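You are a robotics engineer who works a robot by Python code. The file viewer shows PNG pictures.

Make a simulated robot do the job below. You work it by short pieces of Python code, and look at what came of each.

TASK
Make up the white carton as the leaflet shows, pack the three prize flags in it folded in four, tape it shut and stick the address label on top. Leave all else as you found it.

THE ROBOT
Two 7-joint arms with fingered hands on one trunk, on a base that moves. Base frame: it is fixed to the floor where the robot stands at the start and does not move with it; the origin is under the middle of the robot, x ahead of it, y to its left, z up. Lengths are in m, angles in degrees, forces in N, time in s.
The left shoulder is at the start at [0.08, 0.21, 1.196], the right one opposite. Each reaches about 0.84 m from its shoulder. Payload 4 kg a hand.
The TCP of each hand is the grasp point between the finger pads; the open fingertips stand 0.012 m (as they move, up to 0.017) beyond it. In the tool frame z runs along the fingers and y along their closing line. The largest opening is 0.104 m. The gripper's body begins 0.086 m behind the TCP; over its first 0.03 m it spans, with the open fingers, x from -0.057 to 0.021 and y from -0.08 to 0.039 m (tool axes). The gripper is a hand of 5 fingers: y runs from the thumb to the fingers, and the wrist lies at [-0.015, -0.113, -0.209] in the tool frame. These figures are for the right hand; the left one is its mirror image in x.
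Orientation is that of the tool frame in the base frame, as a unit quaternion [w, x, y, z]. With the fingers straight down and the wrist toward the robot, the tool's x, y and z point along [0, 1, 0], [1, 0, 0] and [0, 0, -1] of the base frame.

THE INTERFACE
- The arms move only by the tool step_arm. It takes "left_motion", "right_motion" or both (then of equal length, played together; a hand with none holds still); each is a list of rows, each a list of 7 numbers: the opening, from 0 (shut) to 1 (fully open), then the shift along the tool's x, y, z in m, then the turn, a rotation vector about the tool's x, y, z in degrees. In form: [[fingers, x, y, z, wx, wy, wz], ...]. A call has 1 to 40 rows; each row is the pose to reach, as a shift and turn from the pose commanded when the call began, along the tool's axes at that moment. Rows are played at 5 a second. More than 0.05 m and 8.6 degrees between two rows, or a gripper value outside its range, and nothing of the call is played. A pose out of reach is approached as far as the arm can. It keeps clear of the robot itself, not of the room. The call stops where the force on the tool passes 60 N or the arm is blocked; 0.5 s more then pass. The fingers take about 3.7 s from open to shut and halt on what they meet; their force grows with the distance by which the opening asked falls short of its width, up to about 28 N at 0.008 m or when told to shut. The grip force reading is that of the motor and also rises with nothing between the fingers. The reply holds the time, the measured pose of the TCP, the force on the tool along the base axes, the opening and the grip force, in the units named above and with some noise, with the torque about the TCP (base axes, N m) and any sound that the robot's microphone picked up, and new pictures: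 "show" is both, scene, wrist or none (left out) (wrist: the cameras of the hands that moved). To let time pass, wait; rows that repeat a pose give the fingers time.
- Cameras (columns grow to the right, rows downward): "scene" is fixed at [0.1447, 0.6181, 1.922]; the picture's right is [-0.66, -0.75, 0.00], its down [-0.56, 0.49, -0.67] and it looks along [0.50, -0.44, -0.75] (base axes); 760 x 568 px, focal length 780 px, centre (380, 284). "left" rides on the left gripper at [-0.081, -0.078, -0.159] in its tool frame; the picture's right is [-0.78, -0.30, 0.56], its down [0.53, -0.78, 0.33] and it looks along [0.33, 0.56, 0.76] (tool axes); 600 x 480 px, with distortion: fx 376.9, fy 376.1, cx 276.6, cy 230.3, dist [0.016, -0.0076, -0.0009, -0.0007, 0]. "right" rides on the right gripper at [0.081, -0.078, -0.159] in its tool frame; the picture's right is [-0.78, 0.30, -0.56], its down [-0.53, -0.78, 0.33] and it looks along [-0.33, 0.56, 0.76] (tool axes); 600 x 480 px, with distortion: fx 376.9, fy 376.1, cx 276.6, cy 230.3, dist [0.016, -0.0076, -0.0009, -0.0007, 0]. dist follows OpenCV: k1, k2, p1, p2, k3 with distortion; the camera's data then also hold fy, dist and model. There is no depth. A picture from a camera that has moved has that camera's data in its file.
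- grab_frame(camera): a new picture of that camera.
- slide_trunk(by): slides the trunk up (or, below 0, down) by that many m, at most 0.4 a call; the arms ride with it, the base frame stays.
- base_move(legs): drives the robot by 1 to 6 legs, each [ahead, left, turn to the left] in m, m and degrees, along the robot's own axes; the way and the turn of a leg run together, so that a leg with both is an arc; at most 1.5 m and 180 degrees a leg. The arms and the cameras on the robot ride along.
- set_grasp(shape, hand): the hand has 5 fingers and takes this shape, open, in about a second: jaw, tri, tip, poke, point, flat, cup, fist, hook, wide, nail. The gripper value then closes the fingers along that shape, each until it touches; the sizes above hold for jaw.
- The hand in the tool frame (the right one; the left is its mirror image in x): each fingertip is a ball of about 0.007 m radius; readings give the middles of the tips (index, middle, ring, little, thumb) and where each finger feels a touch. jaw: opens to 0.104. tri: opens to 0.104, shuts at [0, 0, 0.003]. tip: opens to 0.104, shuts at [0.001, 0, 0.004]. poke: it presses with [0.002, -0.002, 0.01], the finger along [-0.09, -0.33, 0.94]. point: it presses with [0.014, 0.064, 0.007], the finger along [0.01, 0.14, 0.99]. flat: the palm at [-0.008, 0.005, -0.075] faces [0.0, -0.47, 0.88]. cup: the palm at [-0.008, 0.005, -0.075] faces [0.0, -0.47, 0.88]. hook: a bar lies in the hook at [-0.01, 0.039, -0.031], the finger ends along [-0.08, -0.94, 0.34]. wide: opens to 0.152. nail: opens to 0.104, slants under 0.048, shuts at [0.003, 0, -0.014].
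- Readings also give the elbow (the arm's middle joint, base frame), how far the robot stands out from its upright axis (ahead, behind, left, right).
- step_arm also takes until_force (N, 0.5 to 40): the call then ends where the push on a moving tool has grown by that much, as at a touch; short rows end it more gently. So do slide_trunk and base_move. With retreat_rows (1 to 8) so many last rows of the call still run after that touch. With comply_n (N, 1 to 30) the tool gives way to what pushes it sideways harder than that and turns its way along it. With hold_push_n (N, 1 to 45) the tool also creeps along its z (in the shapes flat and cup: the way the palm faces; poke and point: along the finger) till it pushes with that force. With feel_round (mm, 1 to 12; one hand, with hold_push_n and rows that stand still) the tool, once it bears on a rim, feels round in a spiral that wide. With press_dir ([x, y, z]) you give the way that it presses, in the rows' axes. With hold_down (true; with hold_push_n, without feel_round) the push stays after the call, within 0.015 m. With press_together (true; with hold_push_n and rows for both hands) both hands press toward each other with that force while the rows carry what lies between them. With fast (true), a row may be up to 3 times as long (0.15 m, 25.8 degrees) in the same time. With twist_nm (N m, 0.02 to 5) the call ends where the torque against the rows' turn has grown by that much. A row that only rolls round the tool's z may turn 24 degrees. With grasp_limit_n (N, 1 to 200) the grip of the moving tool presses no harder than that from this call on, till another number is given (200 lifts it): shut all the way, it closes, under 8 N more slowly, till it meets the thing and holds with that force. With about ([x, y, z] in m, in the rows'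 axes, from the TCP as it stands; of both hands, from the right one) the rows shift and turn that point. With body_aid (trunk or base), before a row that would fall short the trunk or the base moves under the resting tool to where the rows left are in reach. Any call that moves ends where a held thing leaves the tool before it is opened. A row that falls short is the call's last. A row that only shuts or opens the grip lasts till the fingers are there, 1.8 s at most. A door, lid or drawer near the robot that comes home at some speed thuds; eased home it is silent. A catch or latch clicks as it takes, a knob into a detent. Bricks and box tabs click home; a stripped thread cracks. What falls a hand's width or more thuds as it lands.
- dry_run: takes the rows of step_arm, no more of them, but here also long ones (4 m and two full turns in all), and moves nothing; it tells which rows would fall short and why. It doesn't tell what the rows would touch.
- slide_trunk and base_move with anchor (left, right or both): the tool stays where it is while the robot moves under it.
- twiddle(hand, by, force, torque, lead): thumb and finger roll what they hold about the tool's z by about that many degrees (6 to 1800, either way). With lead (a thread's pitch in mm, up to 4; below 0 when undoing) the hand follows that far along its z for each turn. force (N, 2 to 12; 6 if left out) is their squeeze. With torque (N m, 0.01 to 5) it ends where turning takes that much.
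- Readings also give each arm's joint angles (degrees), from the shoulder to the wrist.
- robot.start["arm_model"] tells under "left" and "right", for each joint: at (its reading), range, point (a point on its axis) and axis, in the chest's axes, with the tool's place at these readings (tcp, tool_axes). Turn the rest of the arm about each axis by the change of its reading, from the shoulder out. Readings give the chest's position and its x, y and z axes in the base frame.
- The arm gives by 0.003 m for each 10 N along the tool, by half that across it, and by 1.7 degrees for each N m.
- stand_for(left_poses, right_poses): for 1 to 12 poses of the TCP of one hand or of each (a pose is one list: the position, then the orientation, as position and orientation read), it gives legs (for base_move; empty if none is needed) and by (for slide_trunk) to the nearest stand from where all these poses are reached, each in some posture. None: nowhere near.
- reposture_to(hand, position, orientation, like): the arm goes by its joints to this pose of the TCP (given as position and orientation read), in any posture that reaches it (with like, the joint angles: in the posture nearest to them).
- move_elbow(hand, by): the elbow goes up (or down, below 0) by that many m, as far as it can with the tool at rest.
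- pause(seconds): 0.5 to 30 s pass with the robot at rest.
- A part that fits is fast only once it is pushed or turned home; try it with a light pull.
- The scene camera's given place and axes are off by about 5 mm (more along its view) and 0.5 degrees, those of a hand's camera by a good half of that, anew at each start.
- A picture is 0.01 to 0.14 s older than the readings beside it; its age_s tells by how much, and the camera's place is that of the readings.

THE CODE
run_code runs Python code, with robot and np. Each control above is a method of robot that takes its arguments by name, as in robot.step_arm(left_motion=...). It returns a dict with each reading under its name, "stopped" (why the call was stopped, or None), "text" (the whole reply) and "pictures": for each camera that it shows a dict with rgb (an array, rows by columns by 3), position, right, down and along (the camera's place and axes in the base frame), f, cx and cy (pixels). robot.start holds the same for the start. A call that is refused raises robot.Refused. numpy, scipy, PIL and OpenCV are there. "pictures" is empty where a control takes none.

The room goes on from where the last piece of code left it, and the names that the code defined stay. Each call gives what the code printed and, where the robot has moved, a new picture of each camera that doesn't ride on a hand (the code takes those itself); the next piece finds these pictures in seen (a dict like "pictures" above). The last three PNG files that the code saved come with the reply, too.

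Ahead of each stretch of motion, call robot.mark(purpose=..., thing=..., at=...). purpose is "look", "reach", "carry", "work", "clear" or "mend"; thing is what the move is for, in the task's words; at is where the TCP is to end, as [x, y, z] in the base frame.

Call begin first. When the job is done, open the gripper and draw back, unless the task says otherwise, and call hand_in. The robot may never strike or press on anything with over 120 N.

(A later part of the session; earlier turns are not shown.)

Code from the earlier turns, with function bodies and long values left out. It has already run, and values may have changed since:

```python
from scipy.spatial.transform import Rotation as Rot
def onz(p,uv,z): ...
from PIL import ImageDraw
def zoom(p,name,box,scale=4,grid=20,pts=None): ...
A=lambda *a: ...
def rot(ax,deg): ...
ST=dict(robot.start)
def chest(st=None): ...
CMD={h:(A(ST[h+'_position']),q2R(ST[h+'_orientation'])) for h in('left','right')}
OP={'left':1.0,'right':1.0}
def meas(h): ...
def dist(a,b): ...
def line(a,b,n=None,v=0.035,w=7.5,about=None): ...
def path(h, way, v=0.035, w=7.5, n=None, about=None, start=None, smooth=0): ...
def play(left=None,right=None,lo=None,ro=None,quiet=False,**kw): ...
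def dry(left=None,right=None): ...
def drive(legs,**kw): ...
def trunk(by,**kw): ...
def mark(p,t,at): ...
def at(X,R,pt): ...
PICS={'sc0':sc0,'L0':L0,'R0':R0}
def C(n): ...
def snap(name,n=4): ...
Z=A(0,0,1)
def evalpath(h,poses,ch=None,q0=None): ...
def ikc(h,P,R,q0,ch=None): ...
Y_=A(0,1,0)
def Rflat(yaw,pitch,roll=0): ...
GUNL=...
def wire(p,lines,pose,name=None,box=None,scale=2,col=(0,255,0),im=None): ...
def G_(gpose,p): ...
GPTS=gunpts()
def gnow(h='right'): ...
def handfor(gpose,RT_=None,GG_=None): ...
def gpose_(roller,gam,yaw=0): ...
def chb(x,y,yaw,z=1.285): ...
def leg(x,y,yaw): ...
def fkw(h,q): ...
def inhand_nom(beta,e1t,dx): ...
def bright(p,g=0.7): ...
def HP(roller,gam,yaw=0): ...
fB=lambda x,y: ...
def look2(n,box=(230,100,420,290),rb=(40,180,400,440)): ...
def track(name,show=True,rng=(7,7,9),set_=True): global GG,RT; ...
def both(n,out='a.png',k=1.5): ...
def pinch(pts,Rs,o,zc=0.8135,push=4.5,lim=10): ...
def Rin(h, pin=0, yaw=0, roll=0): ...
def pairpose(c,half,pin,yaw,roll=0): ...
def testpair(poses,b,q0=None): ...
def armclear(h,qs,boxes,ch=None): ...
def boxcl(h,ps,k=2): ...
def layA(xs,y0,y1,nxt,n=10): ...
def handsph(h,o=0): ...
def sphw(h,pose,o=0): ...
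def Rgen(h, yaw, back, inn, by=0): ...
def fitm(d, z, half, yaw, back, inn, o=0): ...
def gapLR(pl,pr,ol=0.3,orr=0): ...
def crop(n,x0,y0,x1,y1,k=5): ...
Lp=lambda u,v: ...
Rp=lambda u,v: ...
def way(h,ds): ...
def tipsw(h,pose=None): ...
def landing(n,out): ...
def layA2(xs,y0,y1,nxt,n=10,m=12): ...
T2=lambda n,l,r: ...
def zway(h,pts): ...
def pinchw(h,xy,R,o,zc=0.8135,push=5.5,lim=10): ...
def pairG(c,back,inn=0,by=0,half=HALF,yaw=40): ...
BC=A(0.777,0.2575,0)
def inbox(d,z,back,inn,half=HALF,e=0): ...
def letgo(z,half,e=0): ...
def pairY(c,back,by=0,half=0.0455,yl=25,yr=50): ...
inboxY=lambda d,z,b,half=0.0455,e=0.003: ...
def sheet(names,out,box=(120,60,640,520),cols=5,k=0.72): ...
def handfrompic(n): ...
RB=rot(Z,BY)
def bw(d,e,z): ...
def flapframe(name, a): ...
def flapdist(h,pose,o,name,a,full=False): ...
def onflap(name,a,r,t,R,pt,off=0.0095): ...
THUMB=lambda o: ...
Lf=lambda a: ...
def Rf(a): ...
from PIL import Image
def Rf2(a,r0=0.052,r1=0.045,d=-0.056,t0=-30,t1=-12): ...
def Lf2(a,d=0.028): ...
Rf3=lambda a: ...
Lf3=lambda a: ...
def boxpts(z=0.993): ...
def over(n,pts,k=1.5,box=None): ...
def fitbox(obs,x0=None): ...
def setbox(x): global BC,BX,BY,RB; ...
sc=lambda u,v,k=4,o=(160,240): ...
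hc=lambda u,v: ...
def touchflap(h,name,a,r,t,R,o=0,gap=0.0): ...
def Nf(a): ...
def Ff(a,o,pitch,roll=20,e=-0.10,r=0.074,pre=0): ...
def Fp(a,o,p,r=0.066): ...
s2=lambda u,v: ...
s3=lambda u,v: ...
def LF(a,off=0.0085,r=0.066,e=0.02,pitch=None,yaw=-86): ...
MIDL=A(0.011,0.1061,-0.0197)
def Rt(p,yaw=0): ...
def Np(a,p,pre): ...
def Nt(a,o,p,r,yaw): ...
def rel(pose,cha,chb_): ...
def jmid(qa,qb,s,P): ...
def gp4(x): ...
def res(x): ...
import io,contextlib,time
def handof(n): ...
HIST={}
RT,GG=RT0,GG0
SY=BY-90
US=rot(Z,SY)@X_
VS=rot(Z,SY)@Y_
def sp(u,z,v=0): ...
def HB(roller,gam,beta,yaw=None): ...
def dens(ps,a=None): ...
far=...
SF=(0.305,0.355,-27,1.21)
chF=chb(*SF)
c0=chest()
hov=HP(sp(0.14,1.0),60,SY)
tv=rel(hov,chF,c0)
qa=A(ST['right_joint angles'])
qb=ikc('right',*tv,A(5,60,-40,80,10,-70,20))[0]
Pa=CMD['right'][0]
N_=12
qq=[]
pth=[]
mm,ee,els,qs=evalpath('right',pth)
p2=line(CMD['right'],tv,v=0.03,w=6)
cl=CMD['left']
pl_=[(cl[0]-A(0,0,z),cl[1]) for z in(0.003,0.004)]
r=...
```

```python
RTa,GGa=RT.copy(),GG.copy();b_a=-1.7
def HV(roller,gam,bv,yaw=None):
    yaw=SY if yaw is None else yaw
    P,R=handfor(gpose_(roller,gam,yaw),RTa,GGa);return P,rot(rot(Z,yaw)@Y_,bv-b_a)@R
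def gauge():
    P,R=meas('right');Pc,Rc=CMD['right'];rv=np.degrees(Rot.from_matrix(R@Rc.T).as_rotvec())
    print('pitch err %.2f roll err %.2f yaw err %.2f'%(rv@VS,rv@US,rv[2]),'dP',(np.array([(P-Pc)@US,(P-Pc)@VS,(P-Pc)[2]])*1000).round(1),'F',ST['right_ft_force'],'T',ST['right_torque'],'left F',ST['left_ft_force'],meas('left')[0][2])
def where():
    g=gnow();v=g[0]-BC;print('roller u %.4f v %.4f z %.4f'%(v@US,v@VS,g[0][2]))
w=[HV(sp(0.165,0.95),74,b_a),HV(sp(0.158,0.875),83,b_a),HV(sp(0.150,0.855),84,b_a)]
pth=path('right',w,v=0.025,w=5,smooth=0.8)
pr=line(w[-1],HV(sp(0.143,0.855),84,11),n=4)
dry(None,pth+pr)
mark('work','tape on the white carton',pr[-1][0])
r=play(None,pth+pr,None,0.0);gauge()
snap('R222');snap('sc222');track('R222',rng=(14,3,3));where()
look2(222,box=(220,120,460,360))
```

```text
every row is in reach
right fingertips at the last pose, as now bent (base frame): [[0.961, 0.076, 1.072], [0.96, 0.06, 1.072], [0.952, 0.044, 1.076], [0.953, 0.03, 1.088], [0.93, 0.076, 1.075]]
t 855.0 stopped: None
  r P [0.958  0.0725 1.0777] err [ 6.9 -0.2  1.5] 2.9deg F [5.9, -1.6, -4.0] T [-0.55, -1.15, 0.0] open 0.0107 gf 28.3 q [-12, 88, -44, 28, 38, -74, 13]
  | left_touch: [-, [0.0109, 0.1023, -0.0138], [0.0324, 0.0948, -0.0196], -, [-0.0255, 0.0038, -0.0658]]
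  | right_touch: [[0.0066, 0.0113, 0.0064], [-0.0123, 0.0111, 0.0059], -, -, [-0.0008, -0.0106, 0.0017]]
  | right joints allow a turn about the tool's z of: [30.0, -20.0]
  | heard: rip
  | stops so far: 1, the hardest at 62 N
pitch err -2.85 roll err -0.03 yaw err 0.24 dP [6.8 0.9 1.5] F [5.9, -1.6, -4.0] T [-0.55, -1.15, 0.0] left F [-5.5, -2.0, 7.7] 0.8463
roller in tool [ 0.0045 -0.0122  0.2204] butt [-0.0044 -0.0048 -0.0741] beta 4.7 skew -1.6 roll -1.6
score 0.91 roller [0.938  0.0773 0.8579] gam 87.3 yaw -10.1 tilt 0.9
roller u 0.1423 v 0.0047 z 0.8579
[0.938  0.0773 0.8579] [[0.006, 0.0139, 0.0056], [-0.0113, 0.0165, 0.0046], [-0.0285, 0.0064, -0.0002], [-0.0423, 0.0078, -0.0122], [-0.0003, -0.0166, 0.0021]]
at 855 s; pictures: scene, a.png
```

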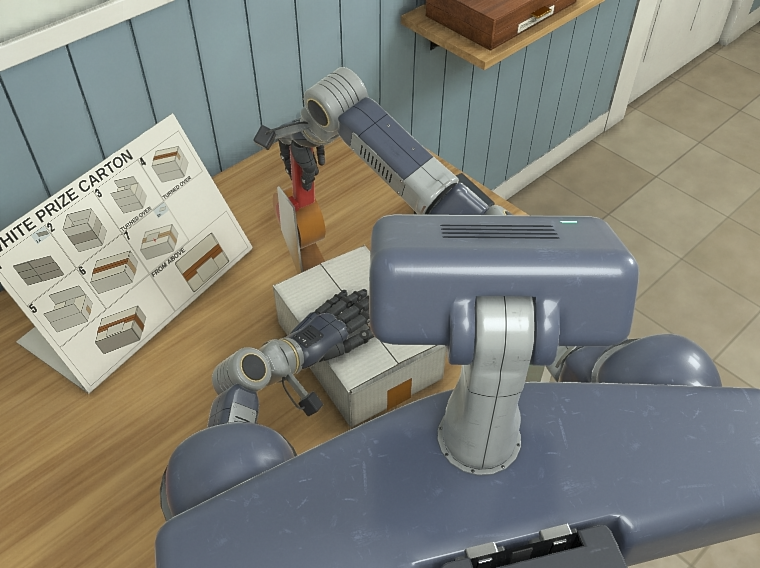

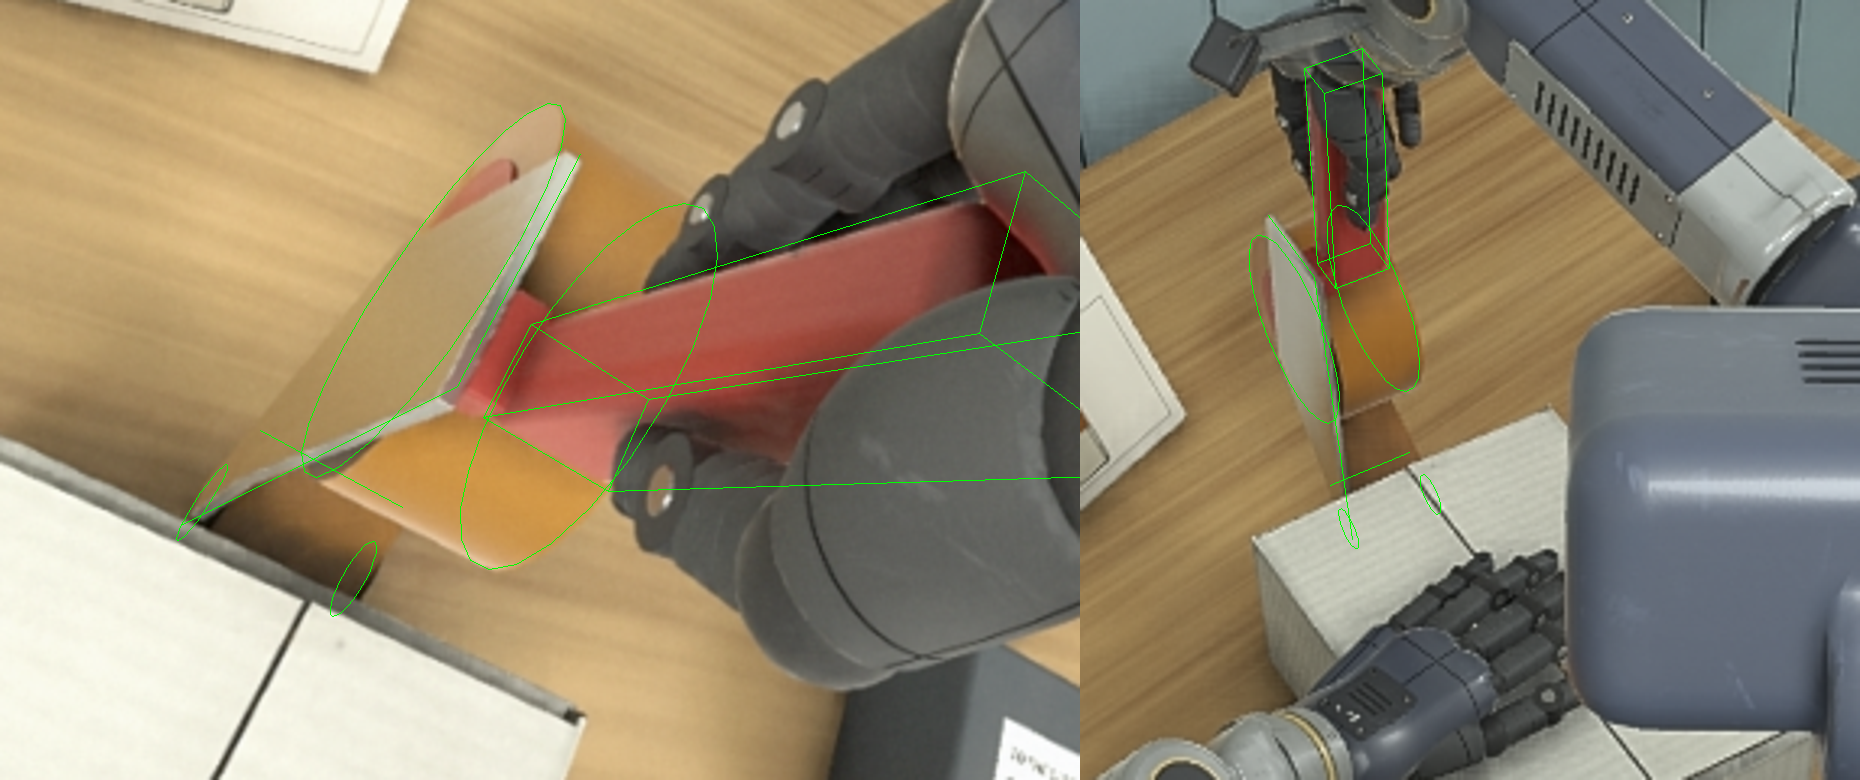

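```python
ZE=0.9045
def edgep(phi,v=0): return sp(0.131+0.012*np.cos(np.radians(phi)),ZE+0.012*np.sin(np.radians(phi)),v)
wy=[(sp(0.143,0.855),84,11),(sp(0.143,0.866,-0.0005),83,11),(sp(0.143,0.878,-0.001),81,11),(sp(0.143,0.890,-0.0015),78,11),(sp(0.143,0.900,-0.002),74,11),(edgep(15,-0.002),69,10.5),(edgep(38,-0.002),63,10),(edgep(60,-0.003),56,9.5),(sp(0.133,0.9175,-0.003),49,9),(sp(0.125,0.919,-0.003),43,9),(sp(0.113,0.919,-0.003),39,9.5),(sp(0.10,0.919,-0.003),36,9.5)]
pth=[HV(*w_) for w_ in wy]
print(np.round([dist(a,b) for a,b in zip([CMD['right']]+pth[:-1],pth)],3).T)
mm,ee,els,qs=evalpath('right',pth);print(qs.round()[::2],mm,ee)
cl=CMD['left'];pl_=[(cl[0]-A(0,0,z),cl[1]) for z in(0.004,0.006)]
mark('work','tape on the white carton',pth[-1][0])
r=play(pl_,pth,1.0,0.0);gauge()
snap('R223');snap('sc223');snap('L223');track('R223',rng=(6,4,4));where()
look2(223,box=(220,120,460,360));Image.fromarray(C('L223')['rgb']).resize((900,720)).save('b.png')
```

```text
[[0.    0.012 0.014 0.017 0.018 0.02  0.025 0.029 0.03  0.029 0.026 0.023]
 [0.    1.    2.    3.    4.    5.5   6.5   7.5   7.5   6.    3.5   3.   ]]
[[-13.  90. -44.  24.  40. -76.  12.]
 [ -9.  88. -44.  36.  39. -79.  16.]
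 [ -2.  82. -45.  57.  36. -83.  23.]
 [  7.  71. -47.  83.  28. -82.  31.]
 [ 17.  55. -54. 108.  11. -76.  37.]
 [ 28.  37. -65. 121.  -6. -67.  37.]] 21.285797188020865 6.736083487110326e-06
t 857.9 stopped: None
  l P [0.7733 0.1377 0.8438] err [-0.3  0.3  6.7] 0.3deg F [-3.9, -3.8, 14.1] T [0.54, -0.21, 0.38] open 0.0 gf 0.1 q [47, 21, -64, 86, 69, -48, -56]
  r P [0.7405 0.1037 1.0816] err [-1.3 -0.1  5. ] 2.0deg F [-1.2, -2.3, 4.1] T [-0.09, -0.55, 0.36] open 0.0113 gf 28.3 q [36, 30, -75, 125, -15, -60, 39]
  | left_touch: [-, [0.0097, 0.1029, -0.014], [0.0335, 0.0945, -0.019], -, [-0.0205, -0.0006, -0.0698]]
  | right_touch: [[0.0054, 0.0097, 0.0046], [-0.0107, 0.0106, 0.0047], -, -, [-0.0008, -0.0121, 0.0024]]
  | left joints allow a turn about the tool's z of: [160.0, -140.0]
  | right joints allow a turn about the tool's z of: [220.0, -70.0]
  | heard: rip, rip
  | stops so far: 1, the hardest at 62 N
pitch err -2.00 roll err 0.20 yaw err 0.14 dP [-1.2 -0.3  5. ] F [-1.2, -2.3, 4.1] T [-0.09, -0.55, 0.36] left F [-3.9, -3.8, 14.1] 0.8438
roller in tool [ 0.0027 -0.0158  0.2217] butt [-0.004  -0.0056 -0.0727] beta 4.2 skew -1.2 roll -0.9
score 0.97 roller [0.8887 0.0804 0.9176] gam 39.3 yaw -9.0 tilt 0.9
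roller u 0.0931 v -0.0001 z 0.9176
[0.8887 0.0804 0.9176] [[0.0062, 0.0136, 0.005], [-0.0105, 0.015, 0.0049], [-0.0285, 0.0064, -0.0002], [-0.0423, 0.0078, -0.0122], [-0.0004, -0.0172, 0.0014]]
at 858 s; pictures: scene, a.png, b.png
```

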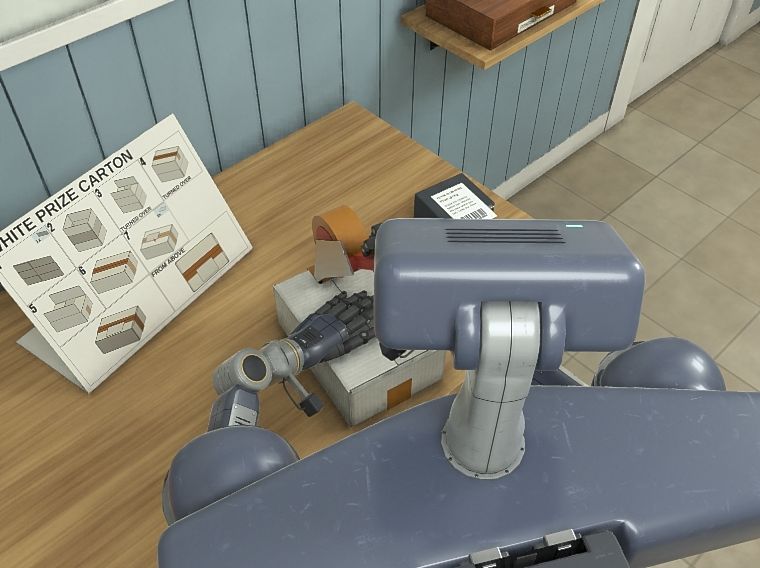

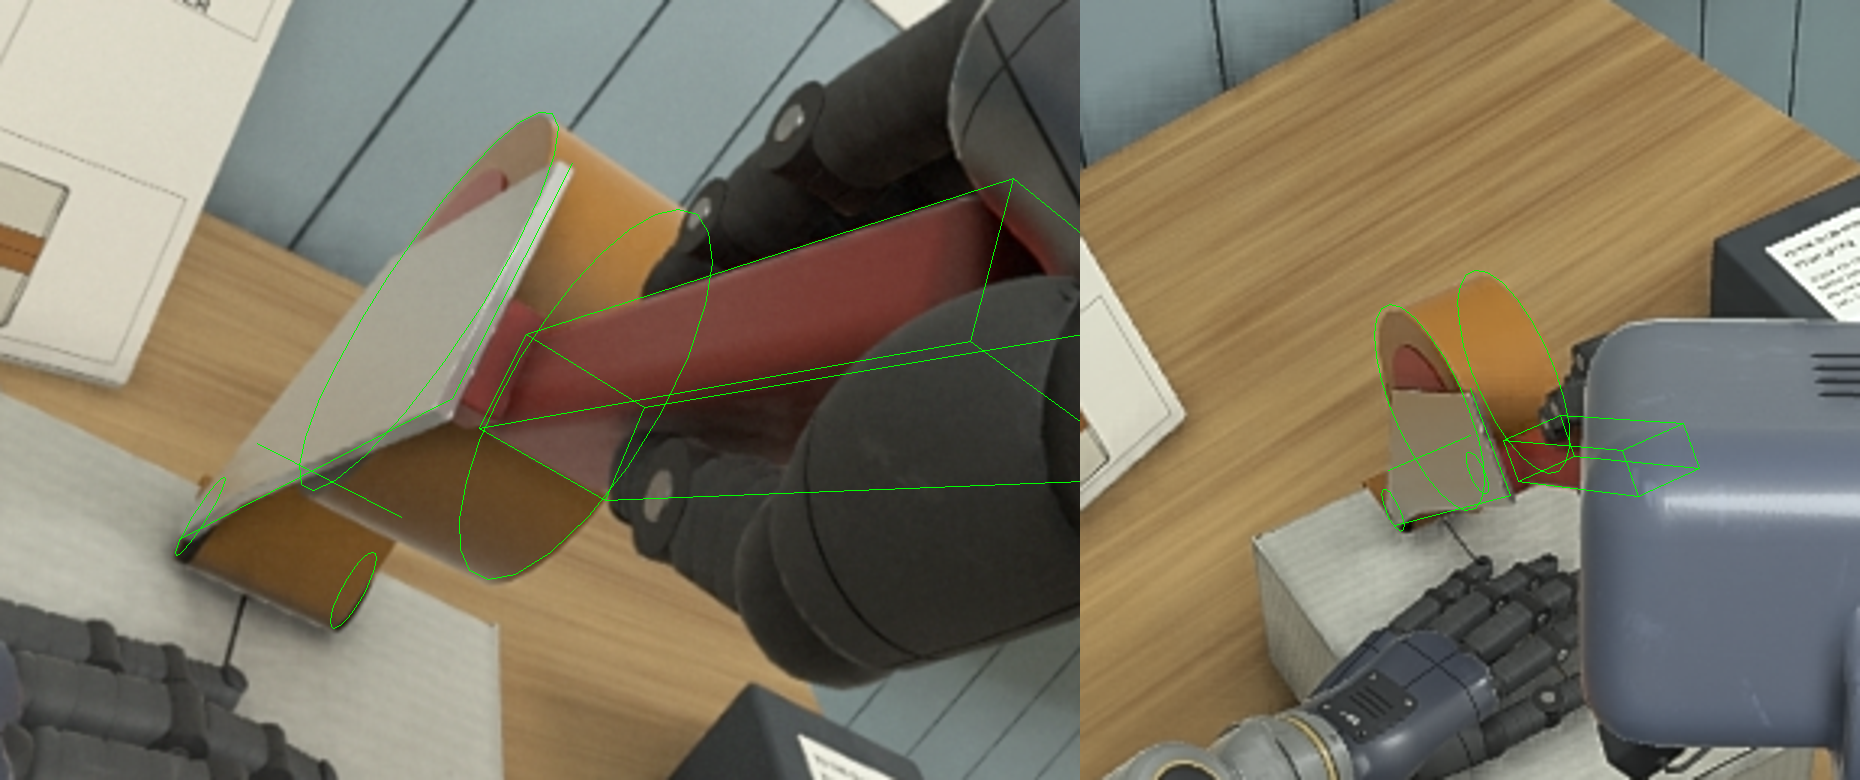

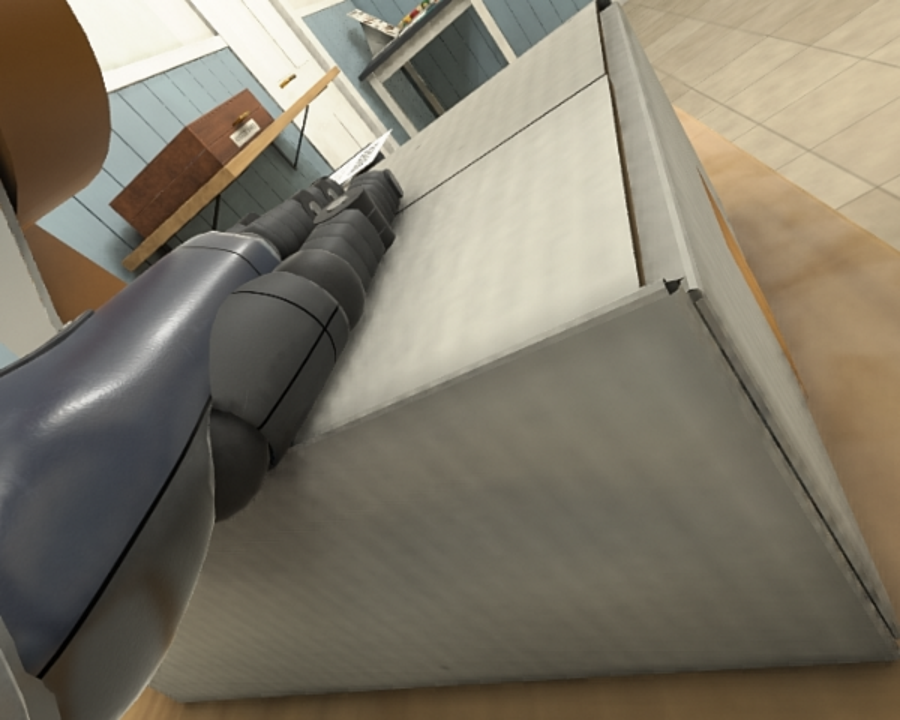

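```python
cl=meas('left');RL2=Rflat(-77,12)
m0=cl[0]+cl[1]@MIDL
w1=(cl[0]+A(0,0,0.004),cl[1]);w2=at(sp(-0.004,0.920,0.03),Rflat(-80,8),MIDL);w3=at(sp(-0.005,0.9185,0.058),RL2,MIDL);w4=at(sp(-0.005,0.9035,0.058),RL2,MIDL)
pth=[w1]+line(w1,w2,n=3,about=MIDL)+line(w2,w3,n=2,about=MIDL)+line(w3,w4,n=3)
mark('work','white carton',w4[0])
r=play(pth,None,1.0,None);gauge()
FT=A(ST['left_fingertips']);P,R=meas('left');print(((P+FT@R.T)-BC)@RB)
snap('R224');snap('sc224');snap('L224');both(224)
```

```text
t 860.2 stopped: None
  l P [0.7694 0.2447 0.8579] err [ 0.6 -0.5  2.6] 0.6deg F [-2.0, -0.2, 3.2] T [-0.38, -0.39, 0.3] open 0.0 gf 0.0 q [69, 11, -67, 104, 50, -71, -49]
  | left_touch: [-, [0.0105, 0.1066, -0.0169], [0.0323, 0.0974, -0.0197], -, -]
  | right_touch: [[0.0055, 0.0103, 0.0052], [-0.0106, 0.01, 0.0051], -, -, [0.0005, -0.0128, 0.0014]]
  | left joints allow a turn about the tool's z of: [180.0, -140.0]
  | stops so far: 1, the hardest at 62 N
pitch err -2.01 roll err 0.05 yaw err 0.08 dP [-0.3 -0.1  4.7] F [-1.6, -2.1, 4.1] T [-0.2, -0.63, 0.23] left F [-2.0, -0.2, 3.2] 0.8579
[[ 0.0573  0.0299  0.9117]
 [ 0.0566  0.0043  0.91  ]
 [ 0.0743 -0.0113  0.9095]
 [ 0.1053 -0.0234  0.9164]
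 [ 0.0898  0.0729  0.919 ]]
at 860 s; pictures: scene, a.png
```

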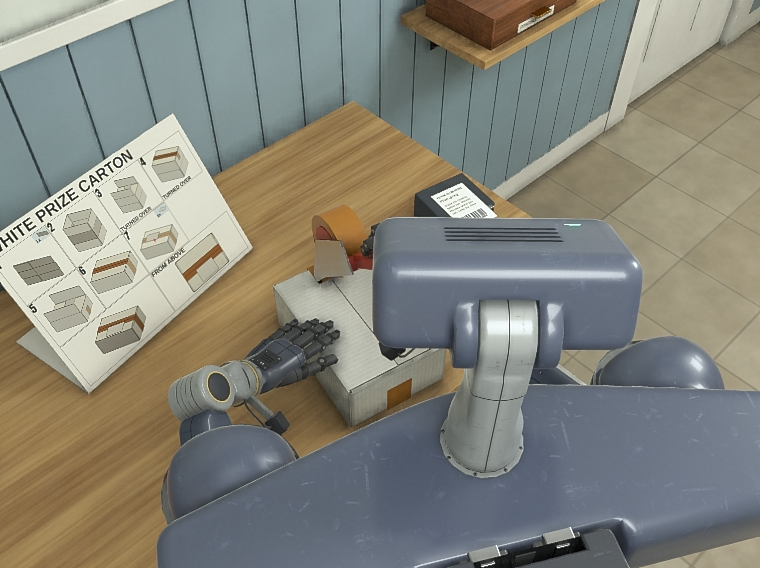

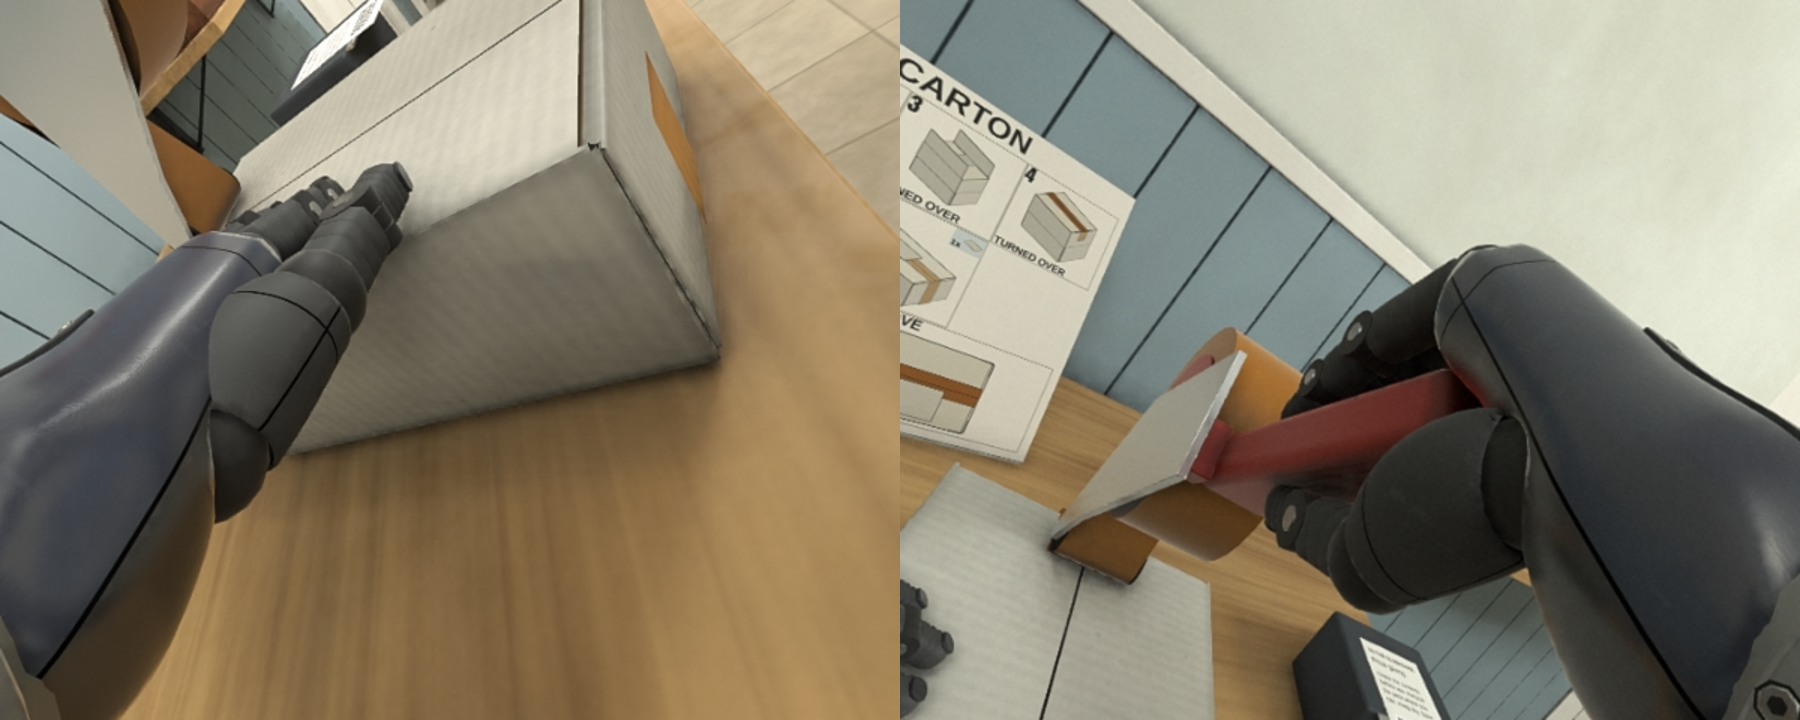

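```python
def uvz(X): v=X-BC;return np.round([v@US,v@VS,X[2]],4)
for n,uv in(('R224',(1082,570)),('R224',(1041,719)),('L224',(578,2)),('L224',(250,210))):
    print(n,uvz(onz(C(n),hc(*uv),0.9065)))
for n,uv in(('R224',(957,463)),('R224',(1210,582)),('L224',(597,147)),('L224',(240,160))): print('corner',n,uvz(onz(C(n),hc(*uv),0.905)))
print('bottom',uvz(onz(C('L224'),hc(718,361),0.8)))
print('roller ends',[uvz(onz(C('R224'),hc(*uv),0.9185)) for uv in((1056,540),(1141,570))])
zoom(C('sc224'),'a.png',(260,230,450,430),5,20,np.vstack([boxpts(0.904),boxpts(0.8),bw(0,0.131,0.907),bw(0,0,0.907)]))
zoom(C('R224'),'b.png',(20,290,240,480),5,20,np.array([sp(u,0.9065,v) for u in(0.131,0.09,0.05,0.0) for v in(-0.024,0,0.024)]))
```

```text
R224 [0.0829 0.0026 0.9065]
R224 [-0.0133  0.0022  0.9065]
L224 [-0.1294  0.0156  0.9065]
L224 [0.0604 0.0046 0.9065]
corner R224 [0.1265 0.0937 0.905 ]
corner R224 [ 0.1287 -0.0906  0.905 ]
corner L224 [-0.1347  0.0957  0.905 ]
corner L224 [ 0.1282 -0.0895  0.905 ]
bottom [-0.1314  0.0927  0.8   ]
roller ends [array([0.081 , 0.0259, 0.9185]), array([ 0.0887, -0.0288,  0.9185])]
at 860 s; pictures: a.png, b.png
```

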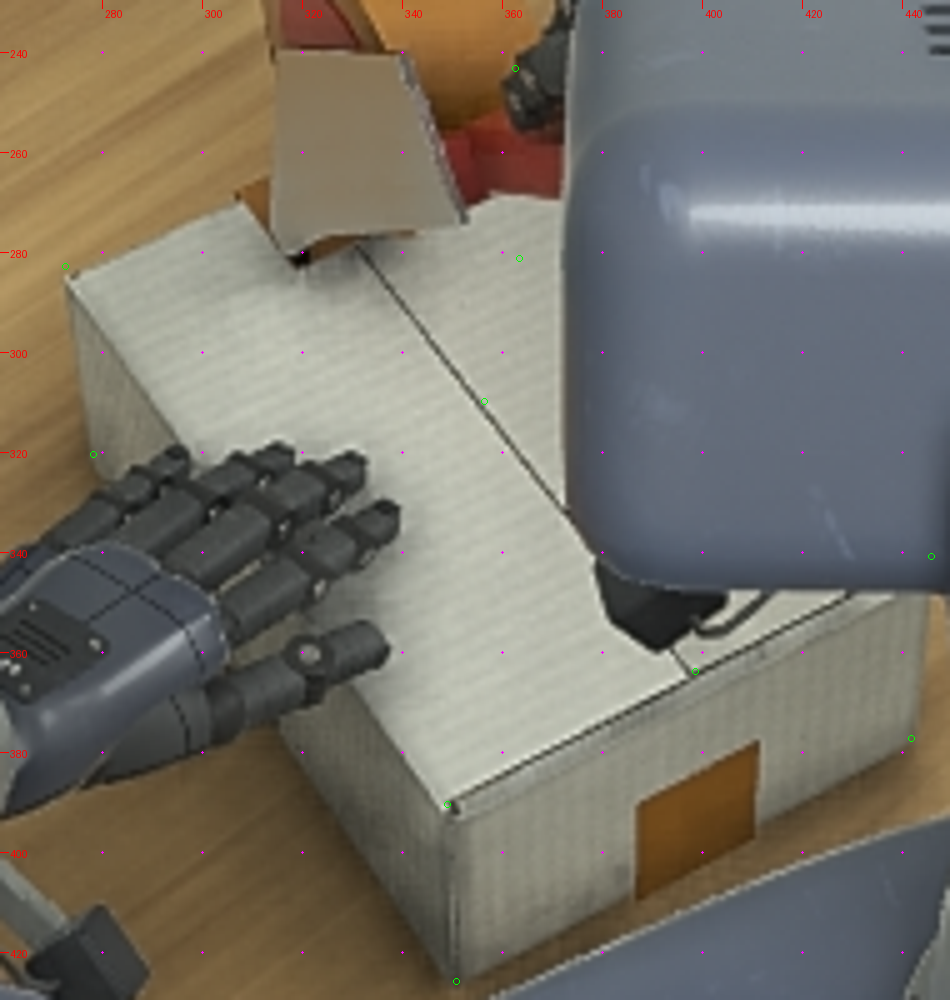

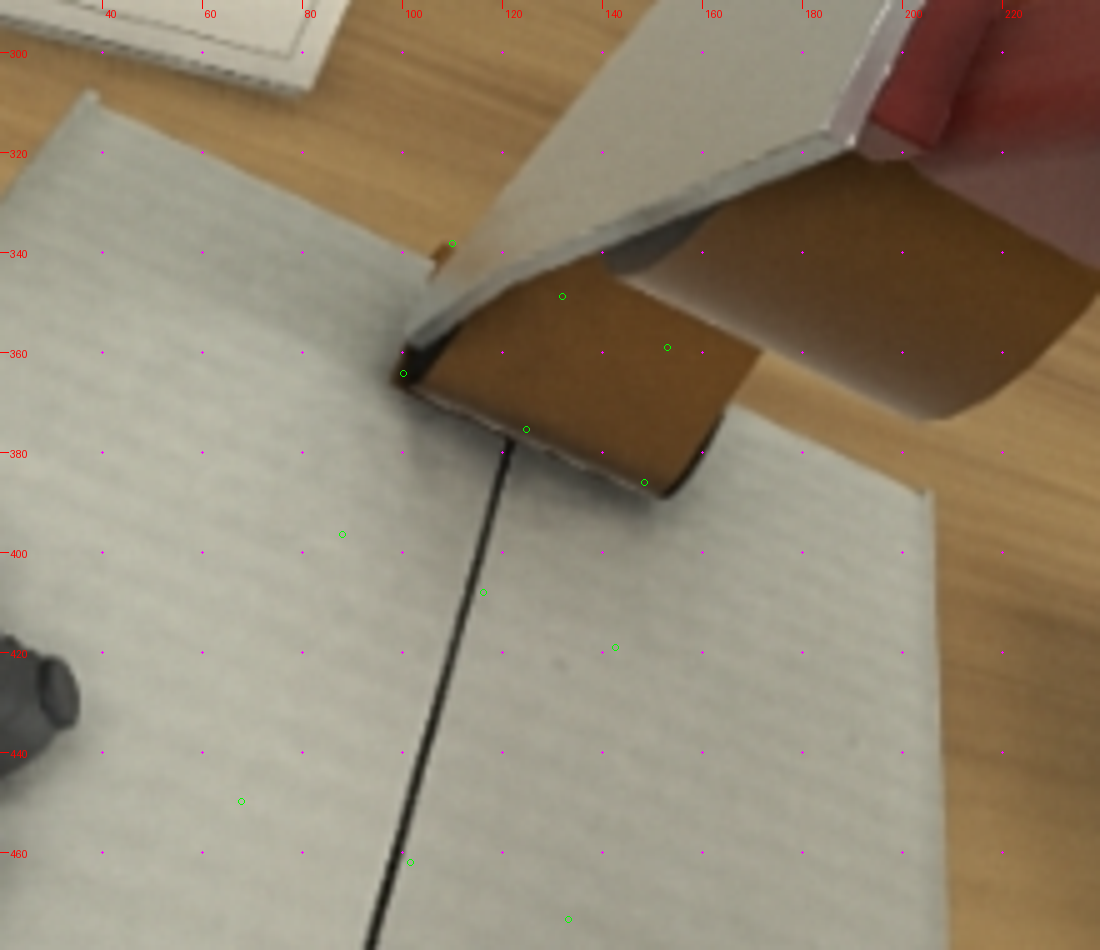

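```python
cl=CMD['left']
r=play([(cl[0]-A(0,0,z),cl[1]) for z in(0.004,0.008,0.010)],None,1.0,None)
cmdR=CMD['right'];measR=meas('right');cmdL=CMD['left'];measL=meas('left')
x0,y0,h0=ST['robot x, y, heading'];dv_=-US*0.205+VS*0.003
mark('work','tape on the white carton',measR[0]+dv_)
r=drive([leg(x0+dv_[0],y0+dv_[1],h0)],anchor='left')
snap('R225');snap('sc225');snap('L225');track('R225',rng=(4,4,4));where()
print(r['right_ft_force'])
look2(225,box=(250,200,530,450));Image.fromarray(C('L225')['rgb']).resize((900,720)).save('b.png')
for h in('left','right'):
    P,R=meas(h);d_=robot.dry_run(**{h+'_motion':[[OP[h],0,0,0,0,0,0]]});print(d_['text'],(P+A(ST[h+'_fingertips'])@R.T).round(3).tolist())
```

```text
t 861.3 stopped: None
  l P [0.7696 0.2434 0.8523] err [ 0.8 -1.8  7. ] 2.3deg F [-1.5, -1.4, 12.4] T [-0.87, -0.48, 0.12] open 0.0 gf 0.1 q [71, 8, -67, 103, 51, -70, -53]
  | left_touch: [[-0.0116, 0.0966, -0.0231], [0.0106, 0.1073, -0.019], [0.0328, 0.0974, -0.0217], -, -]
  | right_touch: [[0.0065, 0.0105, 0.0055], [-0.0112, 0.0105, 0.0056], -, -, [-0.0006, -0.0119, 0.0022]]
  | left joints allow a turn about the tool's z of: [180.0, -140.0]
  | stops so far: 1, the hardest at 62 N
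t 866.4 stopped: None
  l P [0.7707 0.2416 0.8565] err [0. 0. 0.] 0.0deg F [-2.1, -5.4, 14.0] T [-1.24, -0.58, -0.02] open 0.096 gf 0.0 q [33, 49, -48, 52, 81, -55, -63]
  r P [0.5396 0.1388 1.0811] err [0. 0. 0.] 0.0deg F [-1.1, -2.9, 3.5] T [0.0, -0.63, 0.44] open 0.0113 gf 28.4 q [36, 30, -75, 125, -15, -60, 39]
  | left_touch: [[-0.0126, 0.0941, -0.019], [0.0114, 0.1051, -0.0144], [0.0331, 0.0959, -0.018], -, -]
  | right_touch: [[0.0056, 0.0092, 0.0045], [-0.0115, 0.0099, 0.005], -, -, [0.0002, -0.0122, 0.0021]]
  | heard: rip, rip, rip, rip
  | stops so far: 1, the hardest at 62 N
[0.1077, 0.3869, -26.9] [0.1072, 0.3843, 1.2107]
roller in tool [ 0.0037 -0.0173  0.2203] butt [-0.0033 -0.0058 -0.0741] beta 3.9 skew -1.3 roll -1.0
score 1.01 roller [0.6861 0.1167 0.9171] gam 39.5 yaw -8.9 tilt 0.9
roller u -0.1127 v 0.0031 z 0.9171
[-1.1, -2.9, 3.5]
[0.6861 0.1167 0.9171] [[0.0062, 0.0136, 0.005], [-0.0105, 0.015, 0.0049], [-0.0285, 0.0064, -0.0002], [-0.0423, 0.0078, -0.0122], [-0.0004, -0.0172, 0.0014]]
every row is in reach
left fingertips at the last pose, as now bent (base frame): [[0.778, 0.157, 0.91], [0.803, 0.152, 0.91], [0.822, 0.167, 0.911], [0.838, 0.194, 0.918], [0.74, 0.194, 0.919]] [[0.777, 0.158, 0.91], [0.802, 0.152, 0.911], [0.821, 0.167, 0.911], [0.837, 0.195, 0.918], [0.74, 0.195, 0.919]]
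every row is in reach
right fingertips at the last pose, as now bent (base frame): [[0.553, 0.143, 1.088], [0.551, 0.126, 1.089], [0.539, 0.111, 1.086], [0.529, 0.099, 1.096], [0.529, 0.141, 1.068]] [[0.553, 0.143, 1.087], [0.552, 0.126, 1.089], [0.539, 0.11, 1.086], [0.529, 0.098, 1.096], [0.529, 0.14, 1.068]]
at 866 s; pictures: scene, a.png, b.png
```

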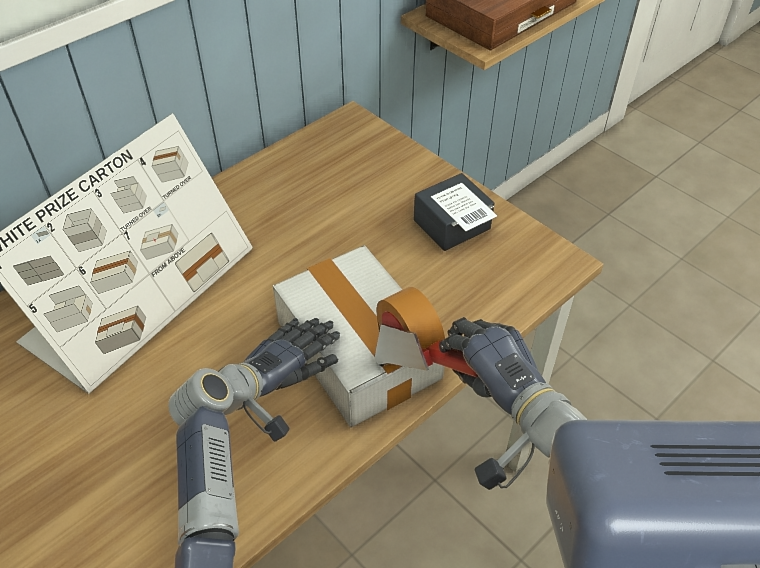

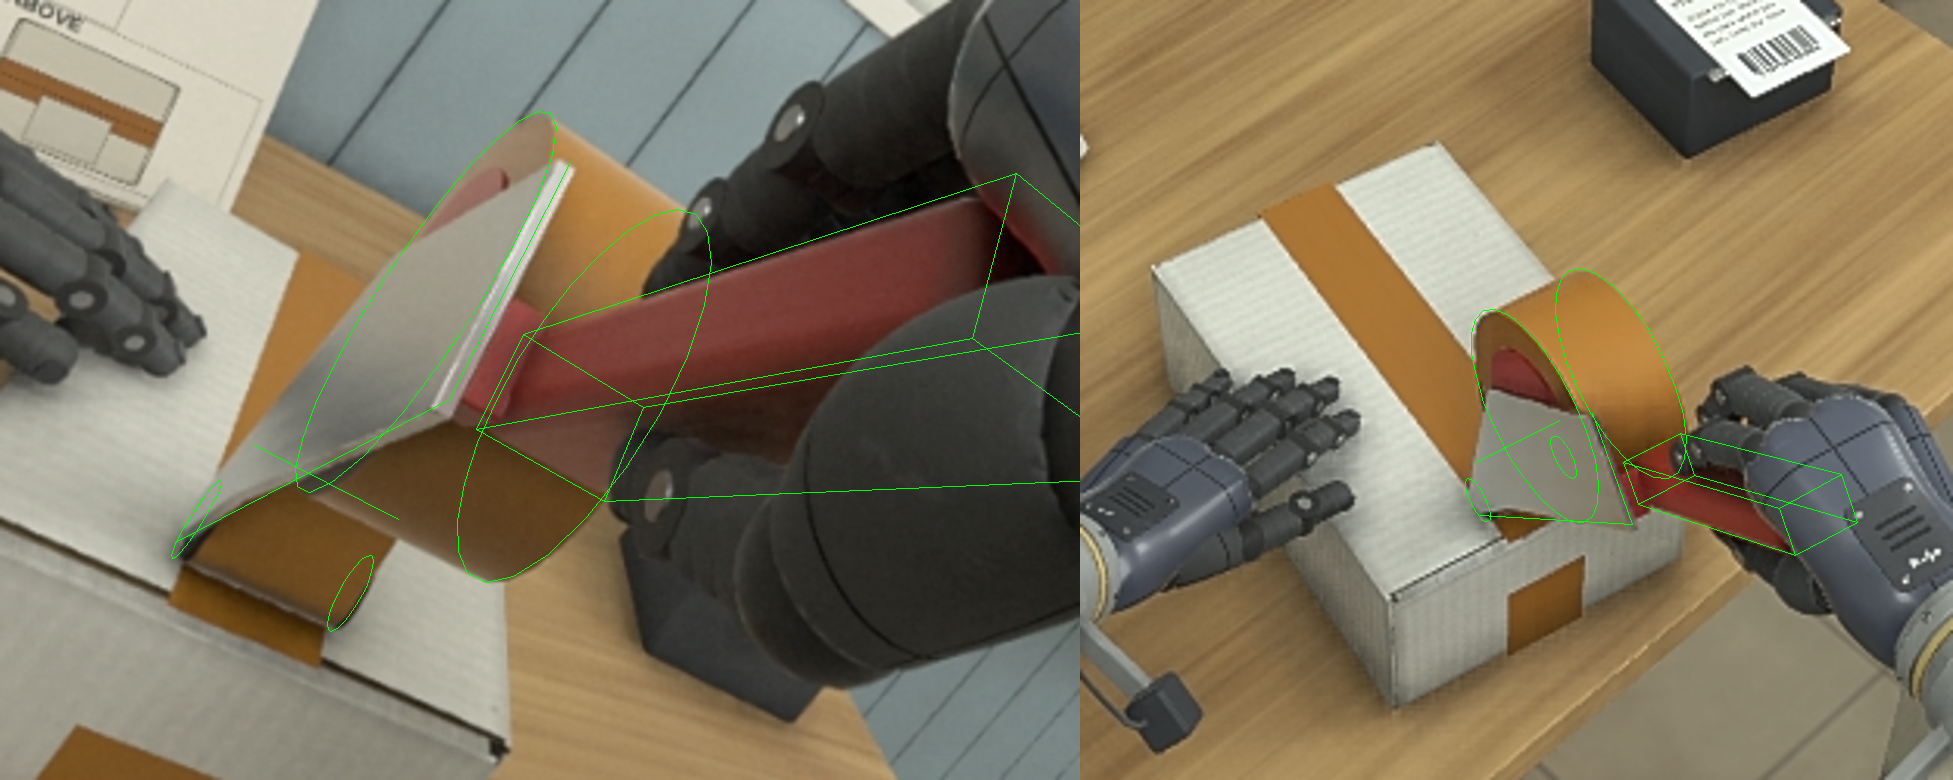

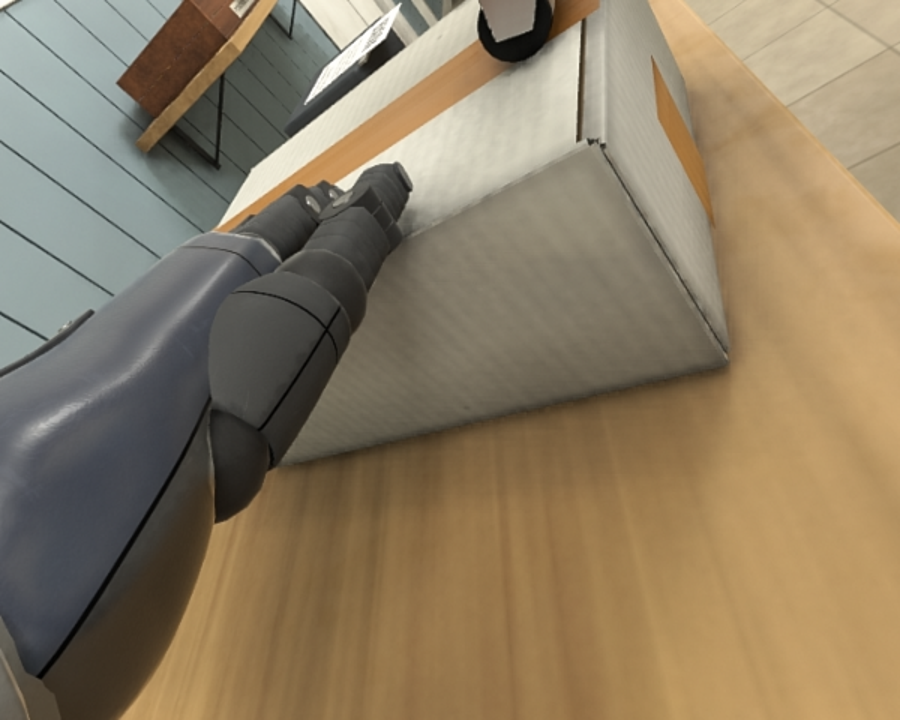

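```python
RT0,GG0=RT.copy(),GG.copy()
RT,GG=inhand_nom(-12,0.216,0.002)
ims=[]
for i in list(range(88,103)):
    n='R%d'%i
    PICS['R999']=dict(PICS['R225']);PICS['R999']['rgb']=PICS[n]['rgb']
    with contextlib.redirect_stdout(io.StringIO()) as buf: track('R999',rng=(6,7,6))
    P,R=handof(n);g=(P+R@RT,R@GG);HIST[i]=(P,R,RT.copy(),GG.copy())
    print(i,'TCP',P.round(3),'pitch %.1f'%np.degrees(np.arctan2(-R[2,2],np.hypot(R[0,2],R[1,2])*np.sign(R[0,2]))),'| roller',g[0].round(3),'gam %.1f'%np.degrees(np.arcsin(g[1][2,0])),'blade',G_(g,(0.0115,0.026,0)).round(3),buf.getvalue().split('\n')[0].split('beta')[1],buf.getvalue().split('\n')[1][:10])
    ims.append(wire(bright(C('R999'),0.8),GUNL,gnow(),box=(0,200,400,480),scale=0.95))
RT,GG=RT0,GG0
S_=Image.new('RGB',(380*5,266*3))
for k,im in enumerate(ims): ImageDraw.Draw(im).text((4,4),str(88+k),fill=(255,0,0));S_.paste(im,((k%5)*380,(k//5)*266))
S_.save('a.png')
S_=Image.new('RGB',(380*5,330*3))
for k,i in enumerate(range(89,103)):
    im=Image.fromarray(C('L%d'%i)['rgb']).crop((280,0,470,165)).resize((380,330),Image.BICUBIC);ImageDraw.Draw(im).text((4,4),str(i),fill=(255,0,0));S_.paste(im,((k%5)*380,(k//5)*330))
S_.save('b.png')
```

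```text
88 TCP [0.418 0.085 0.983] pitch -3.7 | roller [0.639 0.092 0.928] gam 5.5 blade [0.63  0.086 0.954]  -9.0 skew -3.3 roll -18.0 score 1.09
89 TCP [0.418 0.085 0.983] pitch -3.7 | roller [0.637 0.093 0.926] gam 6.7 blade [0.628 0.087 0.952]  -10.1 skew -3.7 roll -18.0 score 1.08
90 TCP [0.532 0.091 1.138] pitch 44.8 | roller [0.618 0.104 0.928] gam 59.2 blade [0.634 0.109 0.951]  -12.0 skew -10.8 roll -3.1 score 0.94
91 TCP [0.408 0.089 1.014] pitch -13.0 | roller [0.633 0.081 0.981] gam -0.0 blade [0.621 0.083 1.007]  -12.2 skew -11.3 roll 2.2 score 1.07
92 TCP [0.414 0.089 0.994] pitch -17.0 | roller [0.641 0.085 0.981] gam -4.7 blade [0.627 0.085 1.006]  -12.7 skew -11.2 roll 2.0 score 1.12
93 TCP [0.416 0.088 0.959] pitch -15.5 | roller [0.641 0.085 0.939] gam -3.3 blade [0.628 0.085 0.964]  -12.6 skew -11.4 roll 2.0 score 1.07
94 TCP [0.514 0.086 1.127] pitch 34.6 | roller [0.64  0.081 0.939] gam 48.0 blade [0.652 0.081 0.965]  -12.6 skew -10.7 roll 1.8 score 0.93
95 TCP [0.514 0.086 1.127] pitch 34.6 | roller [0.64  0.082 0.939] gam 48.0 blade [0.651 0.081 0.965]  -12.6 skew -10.7 roll 1.6 score 0.93
96 TCP [0.545 0.086 1.143] pitch 44.3 | roller [0.635 0.082 0.934] gam 58.7 blade [0.651 0.081 0.957]  -13.2 skew -10.7 roll 1.4 score 0.93
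97 TCP [0.494 0.086 1.081] pitch 28.9 | roller [0.639 0.081 0.906] gam 42.3 blade [0.648 0.081 0.933]  -12.7 skew -10.6 roll 0.9 score 0.96
98 TCP [0.534 0.085 1.131] pitch 39.5 | roller [0.635 0.086 0.928] gam 55.2 blade [0.65  0.085 0.952]  -14.6 skew -11.7 roll -1.8 score 0.92
99 TCP [0.506 0.085 1.159] pitch 29.1 | roller [0.643 0.086 0.975] gam 44.8 blade [0.653 0.085 1.002]  -14.9 skew -11.6 roll -0.3 score 0.95
100 TCP [0.512 0.083 1.163] pitch 29.9 | roller [0.641 0.086 0.974] gam 47.4 blade [0.652 0.083 1.   ]  -16.7 skew -11.1 roll -3.0 score 0.95
101 TCP [0.526 0.087 1.158] pitch 35.4 | roller [0.639 0.084 0.964] gam 51.9 blade [0.652 0.083 0.989]  -14.8 skew -11.6 roll -3.0 score 0.95
102 TCP [0.475 0.072 1.158] pitch 27.5 | roller [0.62  0.07  0.983] gam 42.0 blade [0.629 0.069 1.01 ]  -13.1 skew -11.6 roll -4.4 score 0.94
at 866 s; pictures: a.png, b.png
```

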